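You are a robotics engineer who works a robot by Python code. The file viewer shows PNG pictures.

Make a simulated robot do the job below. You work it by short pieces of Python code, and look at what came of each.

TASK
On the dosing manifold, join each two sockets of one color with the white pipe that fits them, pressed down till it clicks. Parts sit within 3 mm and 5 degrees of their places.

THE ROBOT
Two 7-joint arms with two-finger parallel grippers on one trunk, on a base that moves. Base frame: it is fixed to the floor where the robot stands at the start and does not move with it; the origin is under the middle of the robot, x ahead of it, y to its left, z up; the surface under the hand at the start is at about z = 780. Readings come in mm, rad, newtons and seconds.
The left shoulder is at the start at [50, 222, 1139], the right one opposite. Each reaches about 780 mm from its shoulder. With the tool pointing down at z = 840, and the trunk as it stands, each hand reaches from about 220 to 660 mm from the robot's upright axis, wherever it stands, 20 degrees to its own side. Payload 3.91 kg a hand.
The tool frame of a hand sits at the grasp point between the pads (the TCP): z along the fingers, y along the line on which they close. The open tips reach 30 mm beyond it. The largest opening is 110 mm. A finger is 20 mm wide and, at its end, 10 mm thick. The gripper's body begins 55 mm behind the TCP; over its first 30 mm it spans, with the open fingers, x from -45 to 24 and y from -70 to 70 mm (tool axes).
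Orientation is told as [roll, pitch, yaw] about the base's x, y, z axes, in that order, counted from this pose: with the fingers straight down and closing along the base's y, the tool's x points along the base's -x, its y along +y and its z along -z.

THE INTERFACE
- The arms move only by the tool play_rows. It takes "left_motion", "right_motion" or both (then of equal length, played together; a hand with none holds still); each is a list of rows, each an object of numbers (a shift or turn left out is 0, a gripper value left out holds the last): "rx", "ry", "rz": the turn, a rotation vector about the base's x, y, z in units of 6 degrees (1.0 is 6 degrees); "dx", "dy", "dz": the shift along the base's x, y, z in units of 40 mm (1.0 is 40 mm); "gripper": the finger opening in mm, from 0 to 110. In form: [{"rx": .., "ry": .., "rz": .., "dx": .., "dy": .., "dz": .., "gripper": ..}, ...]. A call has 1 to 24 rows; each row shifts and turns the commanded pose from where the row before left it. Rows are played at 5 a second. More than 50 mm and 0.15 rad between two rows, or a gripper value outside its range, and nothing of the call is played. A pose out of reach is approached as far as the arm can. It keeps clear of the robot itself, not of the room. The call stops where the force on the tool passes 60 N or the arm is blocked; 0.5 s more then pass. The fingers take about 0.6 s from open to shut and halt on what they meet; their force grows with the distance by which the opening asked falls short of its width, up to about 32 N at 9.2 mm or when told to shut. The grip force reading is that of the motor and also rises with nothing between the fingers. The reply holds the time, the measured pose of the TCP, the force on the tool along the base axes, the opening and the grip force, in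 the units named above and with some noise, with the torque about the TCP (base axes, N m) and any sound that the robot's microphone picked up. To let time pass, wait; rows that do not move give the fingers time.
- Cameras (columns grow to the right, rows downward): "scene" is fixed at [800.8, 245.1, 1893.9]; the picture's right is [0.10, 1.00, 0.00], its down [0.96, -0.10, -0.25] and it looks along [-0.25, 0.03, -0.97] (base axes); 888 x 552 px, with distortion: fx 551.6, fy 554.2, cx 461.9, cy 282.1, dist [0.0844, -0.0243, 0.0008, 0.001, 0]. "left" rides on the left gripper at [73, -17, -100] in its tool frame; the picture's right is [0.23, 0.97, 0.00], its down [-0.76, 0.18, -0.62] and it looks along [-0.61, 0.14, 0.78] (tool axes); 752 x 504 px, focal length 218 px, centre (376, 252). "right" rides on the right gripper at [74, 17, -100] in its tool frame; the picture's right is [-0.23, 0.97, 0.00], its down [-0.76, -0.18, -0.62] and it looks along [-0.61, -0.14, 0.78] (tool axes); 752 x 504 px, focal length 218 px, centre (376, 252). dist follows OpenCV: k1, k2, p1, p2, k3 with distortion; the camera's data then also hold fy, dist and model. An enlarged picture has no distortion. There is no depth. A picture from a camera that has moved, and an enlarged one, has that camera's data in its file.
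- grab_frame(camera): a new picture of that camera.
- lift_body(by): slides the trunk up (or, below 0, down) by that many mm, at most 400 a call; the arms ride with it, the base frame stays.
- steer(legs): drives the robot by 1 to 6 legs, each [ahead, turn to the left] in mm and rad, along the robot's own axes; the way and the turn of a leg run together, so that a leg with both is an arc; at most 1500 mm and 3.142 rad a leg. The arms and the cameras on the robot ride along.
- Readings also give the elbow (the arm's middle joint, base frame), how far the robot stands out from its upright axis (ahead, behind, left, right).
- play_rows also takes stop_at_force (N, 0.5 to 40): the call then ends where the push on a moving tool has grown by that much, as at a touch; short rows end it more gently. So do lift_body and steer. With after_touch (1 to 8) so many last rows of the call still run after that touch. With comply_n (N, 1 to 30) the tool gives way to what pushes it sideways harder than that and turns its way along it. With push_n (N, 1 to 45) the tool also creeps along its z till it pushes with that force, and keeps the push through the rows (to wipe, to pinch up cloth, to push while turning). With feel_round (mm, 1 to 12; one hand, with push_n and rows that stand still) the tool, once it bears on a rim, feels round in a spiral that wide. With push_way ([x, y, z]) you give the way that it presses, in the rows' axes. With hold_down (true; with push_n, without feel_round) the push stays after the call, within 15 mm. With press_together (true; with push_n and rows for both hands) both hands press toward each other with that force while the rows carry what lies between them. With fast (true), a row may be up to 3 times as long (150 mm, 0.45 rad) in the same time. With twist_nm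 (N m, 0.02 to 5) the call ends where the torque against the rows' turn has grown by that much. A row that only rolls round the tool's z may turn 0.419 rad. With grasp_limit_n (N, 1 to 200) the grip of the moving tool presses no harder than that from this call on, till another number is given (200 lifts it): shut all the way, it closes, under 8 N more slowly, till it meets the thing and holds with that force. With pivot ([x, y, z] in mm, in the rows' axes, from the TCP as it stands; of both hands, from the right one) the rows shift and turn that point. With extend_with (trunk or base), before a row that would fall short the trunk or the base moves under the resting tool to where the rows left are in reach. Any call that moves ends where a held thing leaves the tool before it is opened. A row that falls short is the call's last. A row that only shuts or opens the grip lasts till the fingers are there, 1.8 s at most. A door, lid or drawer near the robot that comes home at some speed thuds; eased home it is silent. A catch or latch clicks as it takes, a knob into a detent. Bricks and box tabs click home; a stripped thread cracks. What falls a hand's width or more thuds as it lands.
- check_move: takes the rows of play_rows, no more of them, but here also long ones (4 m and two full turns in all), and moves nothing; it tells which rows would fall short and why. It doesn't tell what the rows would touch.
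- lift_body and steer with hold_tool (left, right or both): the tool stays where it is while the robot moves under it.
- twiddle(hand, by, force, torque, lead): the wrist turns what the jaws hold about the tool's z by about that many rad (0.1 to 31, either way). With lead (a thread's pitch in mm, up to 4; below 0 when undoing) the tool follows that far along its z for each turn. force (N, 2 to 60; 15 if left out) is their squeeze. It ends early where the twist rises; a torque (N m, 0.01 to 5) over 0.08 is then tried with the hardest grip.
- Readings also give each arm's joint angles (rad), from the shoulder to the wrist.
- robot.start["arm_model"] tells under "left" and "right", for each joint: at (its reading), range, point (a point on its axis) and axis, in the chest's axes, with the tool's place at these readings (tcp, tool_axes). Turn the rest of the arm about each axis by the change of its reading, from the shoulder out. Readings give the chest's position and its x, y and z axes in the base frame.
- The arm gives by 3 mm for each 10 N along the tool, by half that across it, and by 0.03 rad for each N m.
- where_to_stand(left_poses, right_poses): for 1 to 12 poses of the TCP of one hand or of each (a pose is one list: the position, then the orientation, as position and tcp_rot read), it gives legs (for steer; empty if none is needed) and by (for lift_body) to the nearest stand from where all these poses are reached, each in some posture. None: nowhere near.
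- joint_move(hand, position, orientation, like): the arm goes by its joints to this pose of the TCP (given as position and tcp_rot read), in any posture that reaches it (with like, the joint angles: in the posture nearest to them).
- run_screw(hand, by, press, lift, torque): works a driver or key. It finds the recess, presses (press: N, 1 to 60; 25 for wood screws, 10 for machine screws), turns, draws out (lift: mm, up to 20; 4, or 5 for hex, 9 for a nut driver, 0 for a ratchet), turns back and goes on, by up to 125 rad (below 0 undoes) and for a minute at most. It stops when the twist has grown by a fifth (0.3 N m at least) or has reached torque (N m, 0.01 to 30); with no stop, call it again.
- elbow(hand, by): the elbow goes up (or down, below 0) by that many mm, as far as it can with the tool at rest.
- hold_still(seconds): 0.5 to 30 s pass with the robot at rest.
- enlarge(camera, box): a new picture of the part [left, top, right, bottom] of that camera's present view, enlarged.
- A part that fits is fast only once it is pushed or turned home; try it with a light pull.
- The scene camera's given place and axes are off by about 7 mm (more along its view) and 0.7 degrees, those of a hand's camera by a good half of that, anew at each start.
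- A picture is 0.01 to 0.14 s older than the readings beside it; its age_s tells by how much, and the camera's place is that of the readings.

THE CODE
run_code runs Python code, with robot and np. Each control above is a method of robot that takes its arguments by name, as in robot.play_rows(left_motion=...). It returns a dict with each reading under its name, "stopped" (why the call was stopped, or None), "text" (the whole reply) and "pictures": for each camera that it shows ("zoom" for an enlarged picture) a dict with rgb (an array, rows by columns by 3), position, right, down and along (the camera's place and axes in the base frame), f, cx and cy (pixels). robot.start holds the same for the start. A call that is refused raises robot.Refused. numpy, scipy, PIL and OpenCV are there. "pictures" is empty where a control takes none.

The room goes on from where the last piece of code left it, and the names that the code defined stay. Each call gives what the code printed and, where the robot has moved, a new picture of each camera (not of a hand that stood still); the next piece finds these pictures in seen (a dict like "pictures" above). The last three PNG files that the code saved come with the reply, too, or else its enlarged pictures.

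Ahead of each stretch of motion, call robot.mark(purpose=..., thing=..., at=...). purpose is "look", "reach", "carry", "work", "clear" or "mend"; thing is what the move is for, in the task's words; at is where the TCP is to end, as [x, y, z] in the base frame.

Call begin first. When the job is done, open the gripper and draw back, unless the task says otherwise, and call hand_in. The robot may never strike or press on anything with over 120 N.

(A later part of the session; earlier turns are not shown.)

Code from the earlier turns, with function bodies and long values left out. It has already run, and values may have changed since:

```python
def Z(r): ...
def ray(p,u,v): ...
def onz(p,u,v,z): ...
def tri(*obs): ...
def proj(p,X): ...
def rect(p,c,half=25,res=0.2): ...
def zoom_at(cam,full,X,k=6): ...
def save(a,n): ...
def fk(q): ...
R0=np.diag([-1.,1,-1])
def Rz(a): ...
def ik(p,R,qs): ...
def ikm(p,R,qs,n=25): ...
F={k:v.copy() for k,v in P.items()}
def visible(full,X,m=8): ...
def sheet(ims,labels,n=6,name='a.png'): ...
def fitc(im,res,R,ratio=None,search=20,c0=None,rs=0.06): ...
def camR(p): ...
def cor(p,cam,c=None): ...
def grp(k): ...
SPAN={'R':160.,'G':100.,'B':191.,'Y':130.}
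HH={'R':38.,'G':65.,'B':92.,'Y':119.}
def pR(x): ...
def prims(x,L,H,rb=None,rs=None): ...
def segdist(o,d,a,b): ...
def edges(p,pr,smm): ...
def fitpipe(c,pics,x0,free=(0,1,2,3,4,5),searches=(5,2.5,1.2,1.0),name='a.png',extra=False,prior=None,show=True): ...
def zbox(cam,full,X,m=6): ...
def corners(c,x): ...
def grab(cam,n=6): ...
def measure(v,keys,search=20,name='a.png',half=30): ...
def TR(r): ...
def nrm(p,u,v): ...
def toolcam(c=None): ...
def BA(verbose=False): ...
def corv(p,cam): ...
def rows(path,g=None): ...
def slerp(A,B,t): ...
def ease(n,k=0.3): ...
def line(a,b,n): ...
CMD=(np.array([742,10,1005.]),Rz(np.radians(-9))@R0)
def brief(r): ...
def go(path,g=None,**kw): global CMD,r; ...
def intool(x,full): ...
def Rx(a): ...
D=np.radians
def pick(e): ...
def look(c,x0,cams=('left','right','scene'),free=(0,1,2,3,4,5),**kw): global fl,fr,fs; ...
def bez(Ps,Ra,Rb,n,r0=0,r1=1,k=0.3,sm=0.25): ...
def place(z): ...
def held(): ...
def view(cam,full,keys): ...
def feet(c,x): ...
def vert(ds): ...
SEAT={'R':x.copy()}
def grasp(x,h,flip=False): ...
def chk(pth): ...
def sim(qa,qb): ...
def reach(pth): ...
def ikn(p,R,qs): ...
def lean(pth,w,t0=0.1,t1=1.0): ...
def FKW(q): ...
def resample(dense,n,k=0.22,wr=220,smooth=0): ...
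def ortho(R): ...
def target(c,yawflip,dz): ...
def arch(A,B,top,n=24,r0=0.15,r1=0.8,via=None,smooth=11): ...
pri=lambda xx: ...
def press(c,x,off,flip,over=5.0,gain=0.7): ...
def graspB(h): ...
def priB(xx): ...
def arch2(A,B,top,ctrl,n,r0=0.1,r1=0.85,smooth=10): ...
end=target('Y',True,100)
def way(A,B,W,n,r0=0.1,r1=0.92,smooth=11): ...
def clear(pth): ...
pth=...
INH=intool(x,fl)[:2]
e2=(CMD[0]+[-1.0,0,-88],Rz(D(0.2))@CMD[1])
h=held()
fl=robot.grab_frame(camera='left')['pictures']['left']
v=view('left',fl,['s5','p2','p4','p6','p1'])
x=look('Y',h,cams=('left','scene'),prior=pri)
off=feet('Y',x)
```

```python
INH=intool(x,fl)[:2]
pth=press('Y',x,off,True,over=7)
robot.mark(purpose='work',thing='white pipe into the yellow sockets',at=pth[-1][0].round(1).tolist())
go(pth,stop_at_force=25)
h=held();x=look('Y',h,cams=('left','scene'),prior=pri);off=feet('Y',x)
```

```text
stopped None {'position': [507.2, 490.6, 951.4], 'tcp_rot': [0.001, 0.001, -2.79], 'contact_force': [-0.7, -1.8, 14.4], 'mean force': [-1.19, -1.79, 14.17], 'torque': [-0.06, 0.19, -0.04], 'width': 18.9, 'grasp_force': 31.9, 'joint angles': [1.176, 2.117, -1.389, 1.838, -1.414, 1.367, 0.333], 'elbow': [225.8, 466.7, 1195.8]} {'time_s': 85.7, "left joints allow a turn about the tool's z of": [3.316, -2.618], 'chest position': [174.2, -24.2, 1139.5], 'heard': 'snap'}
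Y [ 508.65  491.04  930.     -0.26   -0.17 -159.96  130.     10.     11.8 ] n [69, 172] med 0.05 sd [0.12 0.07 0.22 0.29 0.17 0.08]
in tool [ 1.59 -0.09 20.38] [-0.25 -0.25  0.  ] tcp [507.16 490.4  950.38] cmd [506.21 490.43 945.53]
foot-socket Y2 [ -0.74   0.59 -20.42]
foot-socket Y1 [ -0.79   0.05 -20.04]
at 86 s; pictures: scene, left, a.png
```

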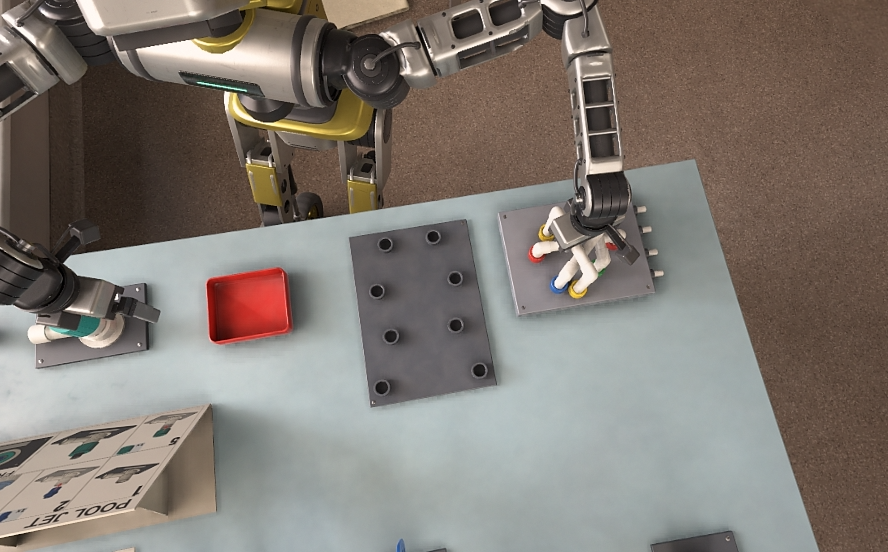

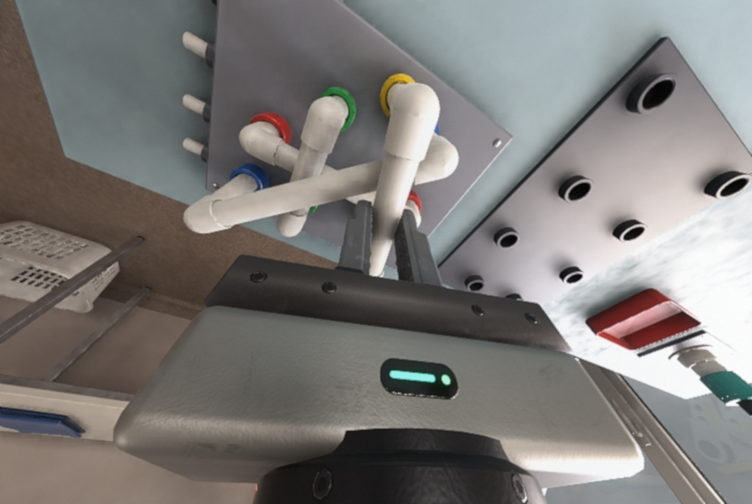

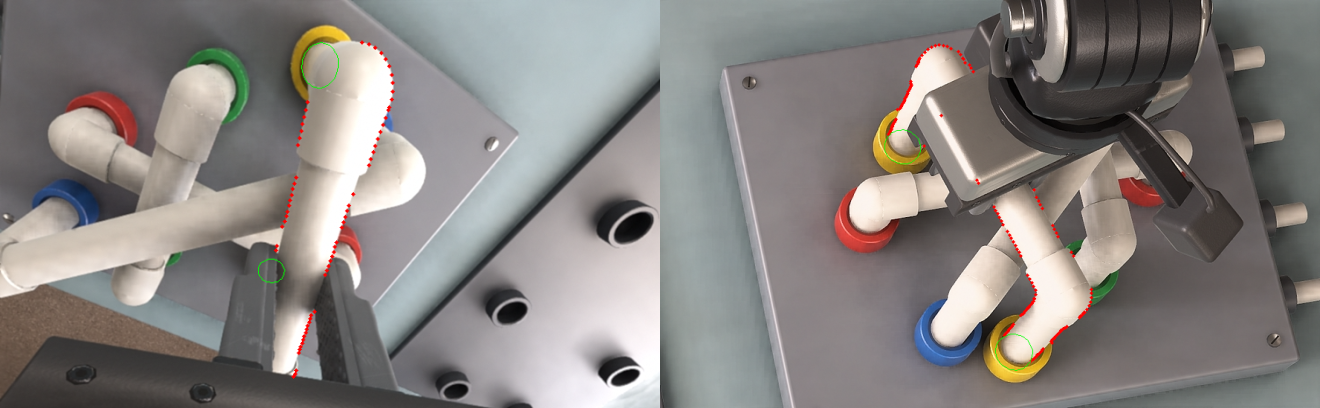

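```python
robot.mark(purpose='work',thing='white pipe in the yellow sockets',at=(CMD[0]+[0,0,7.2]).round(1).tolist())
go(vert([4,7.2,7.2,7.2,7.2]))
x=look('Y',x,cams=('left','scene'),prior=pri,show=False);off=feet('Y',x);save(fl['rgb'][:20,:20].copy(),'a.png')
```

```text
stopped None {'position': [507.2, 490.6, 951.4], 'tcp_rot': [0.003, 0.001, -2.79], 'contact_force': [2.2, -1.9, -2.0], 'mean force': [1.29, -1.91, -0.54], 'torque': [0.04, 0.05, 0.03], 'width': 18.9, 'grasp_force': 32.3, 'joint angles': [1.175, 2.122, -1.386, 1.843, -1.414, 1.367, 0.335], 'elbow': [225.4, 469.1, 1197.7]} {'time_s': 86.9, "left joints allow a turn about the tool's z of": [3.316, -2.618], 'chest position': [174.3, -22.8, 1139.1]}
Y [ 508.65  491.05  930.04   -0.25   -0.14 -159.96  130.     10.     11.8 ] n [70, 166] med 0.06 sd [0.11 0.06 0.22 0.3  0.17 0.08]
in tool [ 1.66 -0.1  20.33] [-0.26 -0.24  0.01] tcp [507.09 490.38 950.37] cmd [506.21 490.43 952.73]
foot-socket Y2 [ -0.7    0.6  -20.36]
foot-socket Y1 [ -0.74   0.05 -20.03]
at 87 s; pictures: scene, a.png
```

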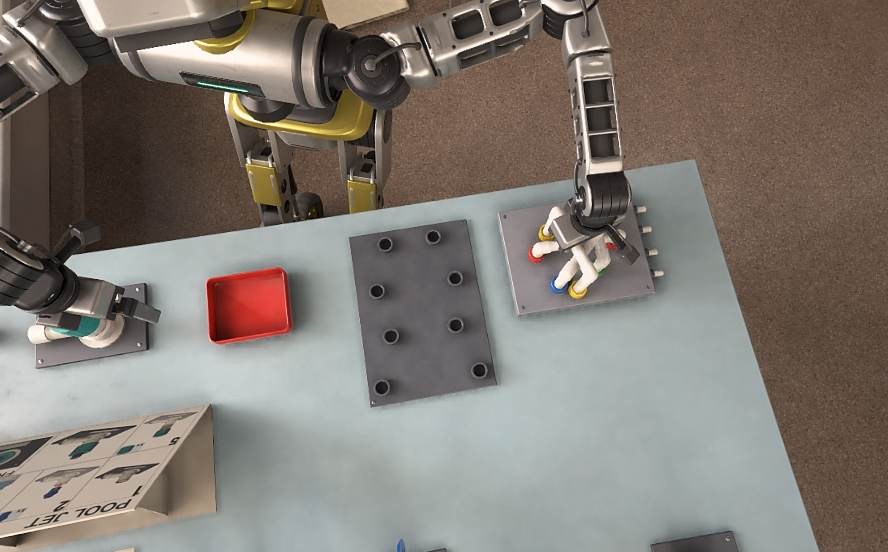

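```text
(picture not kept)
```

```python
robot.mark(purpose='work',thing='white pipe in the yellow sockets',at=(CMD[0]+[0,0,2]).round(1).tolist())
go(vert([2,2,2,2]))
x=look('Y',x,cams=('left','scene'),prior=pri,show=False);off=feet('Y',x);save(fl['rgb'][:20,:20].copy(),'a.png');SEAT['Y']=x.copy()
```

```text
stopped None {'position': [507.2, 490.6, 951.4], 'tcp_rot': [0.003, 0.001, -2.79], 'contact_force': [2.1, -2.2, -6.8], 'mean force': [2.47, -2.77, -7.06], 'torque': [0.1, -0.02, 0.03], 'width': 18.9, 'grasp_force': 32.3, 'joint angles': [1.175, 2.124, -1.384, 1.845, -1.412, 1.367, 0.335], 'elbow': [225.4, 469.1, 1197.7]} {'time_s': 87.8, "left joints allow a turn about the tool's z of": [3.316, -2.618], 'chest position': [174.6, -22.5, 1139.1]}
Y [ 508.62  491.09  929.92   -0.21   -0.13 -159.96  130.     10.     11.8 ] n [71, 168] med 0.05 sd [0.11 0.06 0.21 0.3  0.17 0.08]
in tool [ 1.63 -0.07 20.47] [-0.22 -0.22  0.01] tcp [507.07 490.47 950.38] cmd [506.21 490.43 954.73]
foot-socket Y2 [ -0.66   0.56 -20.46]
foot-socket Y1 [ -0.7    0.01 -20.17]
at 88 s; pictures: scene, a.png
```

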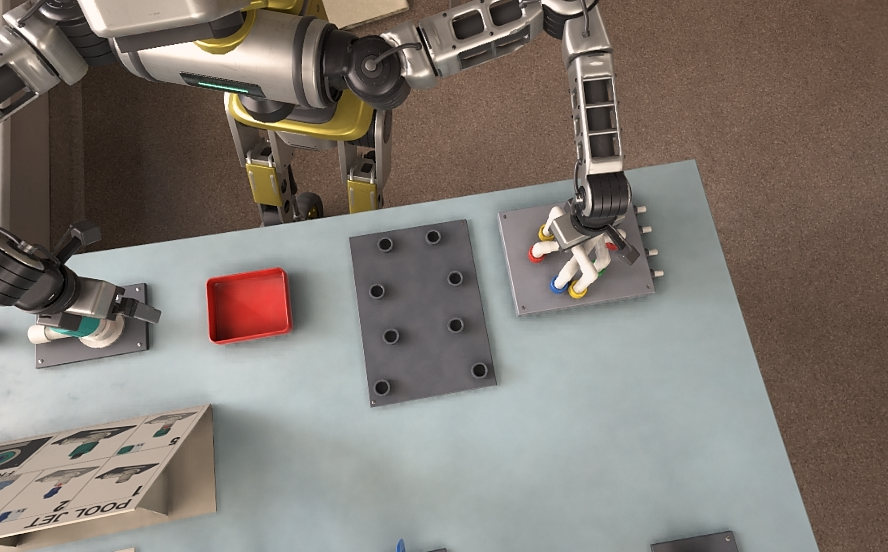

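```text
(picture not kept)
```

```python
a=(CMD[0]-[0,0,2.0],CMD[1]);fin=(a[0]+[-45,-15,125],a[1])
pth=bez([a[0],a[0]+[0,0,70],fin[0]],a[1],a[1],8)
if chk([CMD]+pth):
    robot.mark(purpose='clear',thing='white pipe in the yellow sockets',at=fin[0].round(1).tolist())
    go([CMD,a,a,a]+pth,g=[0,38,38,38]+[38]*3+[60,85,110,110,110])
fl,fs=[robot.grab_frame(camera=k)['pictures'][k] for k in('left','scene')]
allc=np.vstack([corners(c,SEAT[c]) for c in 'RGBY'])
zs=zbox('scene',fs,allc);zl=zbox('left',fl,allc)
HH.update(R=45.,G=70.,B=95.,Y=120.)
for c in 'RGBY':
    x0=np.r_[(F[c+'1']+F[c+'2'])/2+[0,0,HH[c]-20],0,0,SEAT[c][5]]
    xx=fitpipe(c,[cor(zs,'scene'),cor(zl,'left')],x0,searches=(2.5,1.5,1.0),show=False);feet(c,xx)
save(zs['rgb'],'a.png');save(zl['rgb'],'b.png')
```

```text
max turn 0.0 max step 22.514126753385707
every row is in reach
stopped None {'position': [462.7, 478.4, 1076.9], 'tcp_rot': [-0.001, 0.007, -2.789], 'contact_force': [-0.4, -0.2, -0.8], 'torque': [0.0, 0.0, -0.01], 'width': 110.0, 'grasp_force': 0.0, 'joint angles': [1.192, 2.292, -1.026, 1.908, -1.253, 1.716, 0.319], 'elbow': [180.6, 448.9, 1217.3]} {'time_s': 90.9, "left joints allow a turn about the tool's z of": [3.316, -2.793], 'chest position': [175.0, -22.5, 1139.5]}
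R [484.05 521.82 855.54   0.02  -0.07  94.15 160.    10.    11.8 ] n [101, 99] med 0.08 sd [0.12 0.26 0.48 0.98 0.52 0.12]
foot-socket R1 [ -0.12  -0.06 -19.79]
foot-socket R2 [  0.08  -0.02 -19.6 ]
G [ 481.76  551.84  880.05    0.41    0.15 -175.67  100.     10.     11.8 ] n [117, 93] med 0.1 sd [0.17 0.11 0.44 0.33 0.39 0.11]
foot-socket G2 [  0.07  -0.28 -20.05]
foot-socket G1 [  0.12  -0.59 -20.32]
B [487.66 542.06 904.61   0.02  -0.3  136.8  191.    10.    11.8 ] n [224, 191] med 0.12 sd [0.34 0.33 0.56 0.11 0.78 0.04]
foot-socket B2 [ -0.65  -0.14 -21.12]
foot-socket B1 [ -0.02   0.46 -20.13]
Y [ 508.69  491.08  929.87   -0.16   -0.09 -159.98  130.     10.     11.8 ] n [222, 148] med 0.08 sd [0.11 0.06 0.2  0.14 0.12 0.05]
foot-socket Y2 [ -0.47   0.45 -20.46]
foot-socket Y1 [ -0.53  -0.05 -20.27]
at 91 s; pictures: scene, left, a.png, b.png
```

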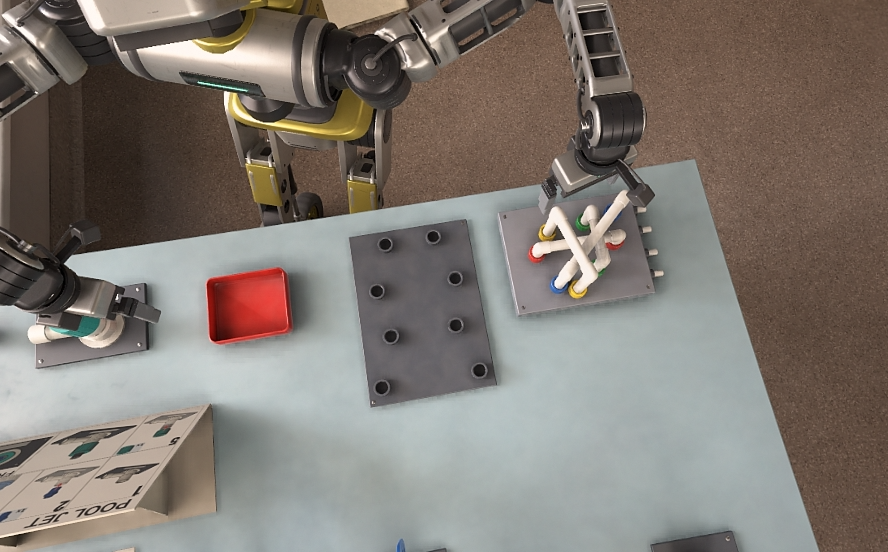

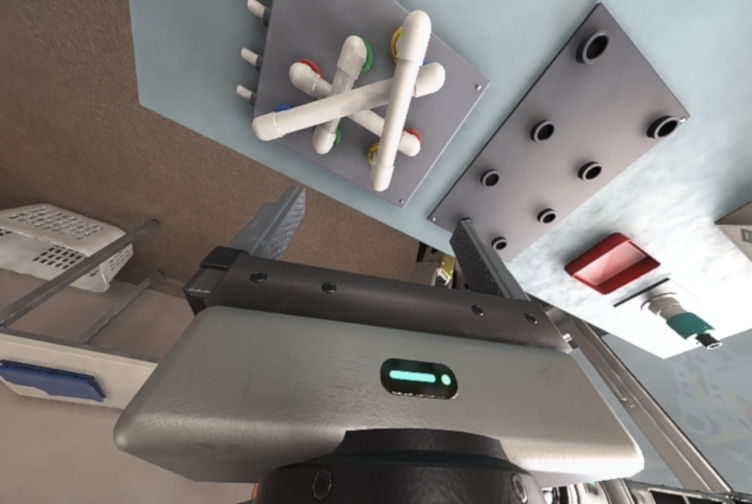

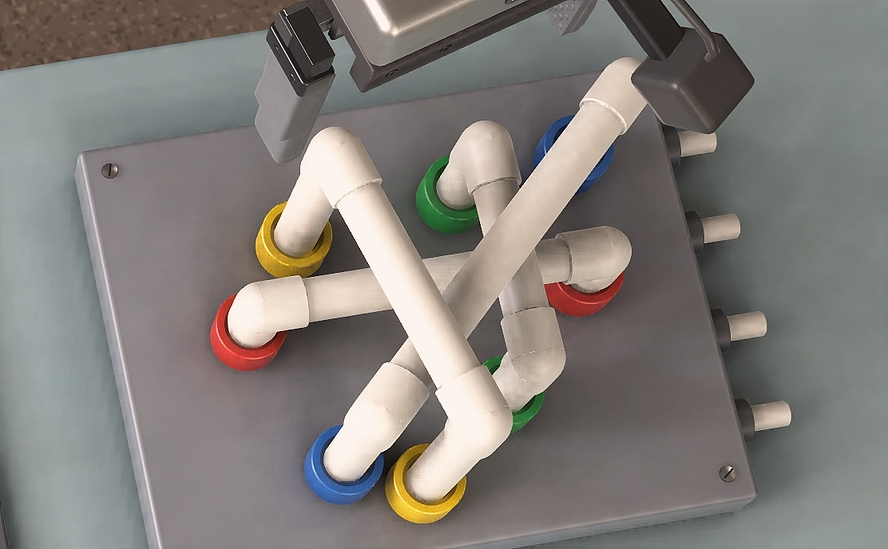

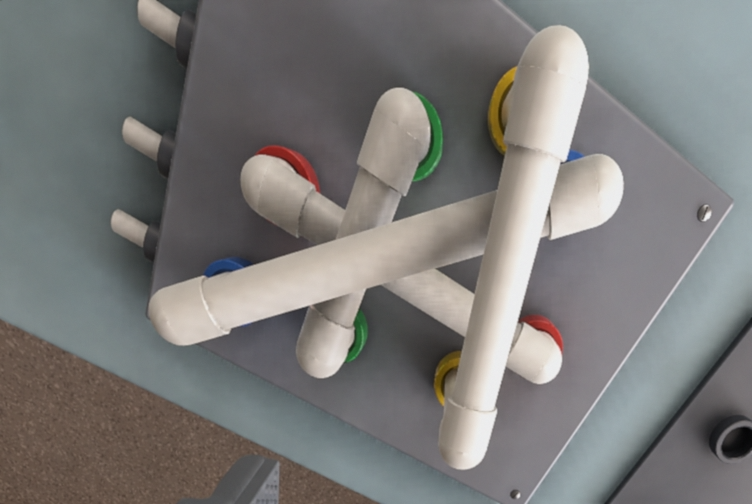

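Request:
hand_in()

```text
Handed in.
```

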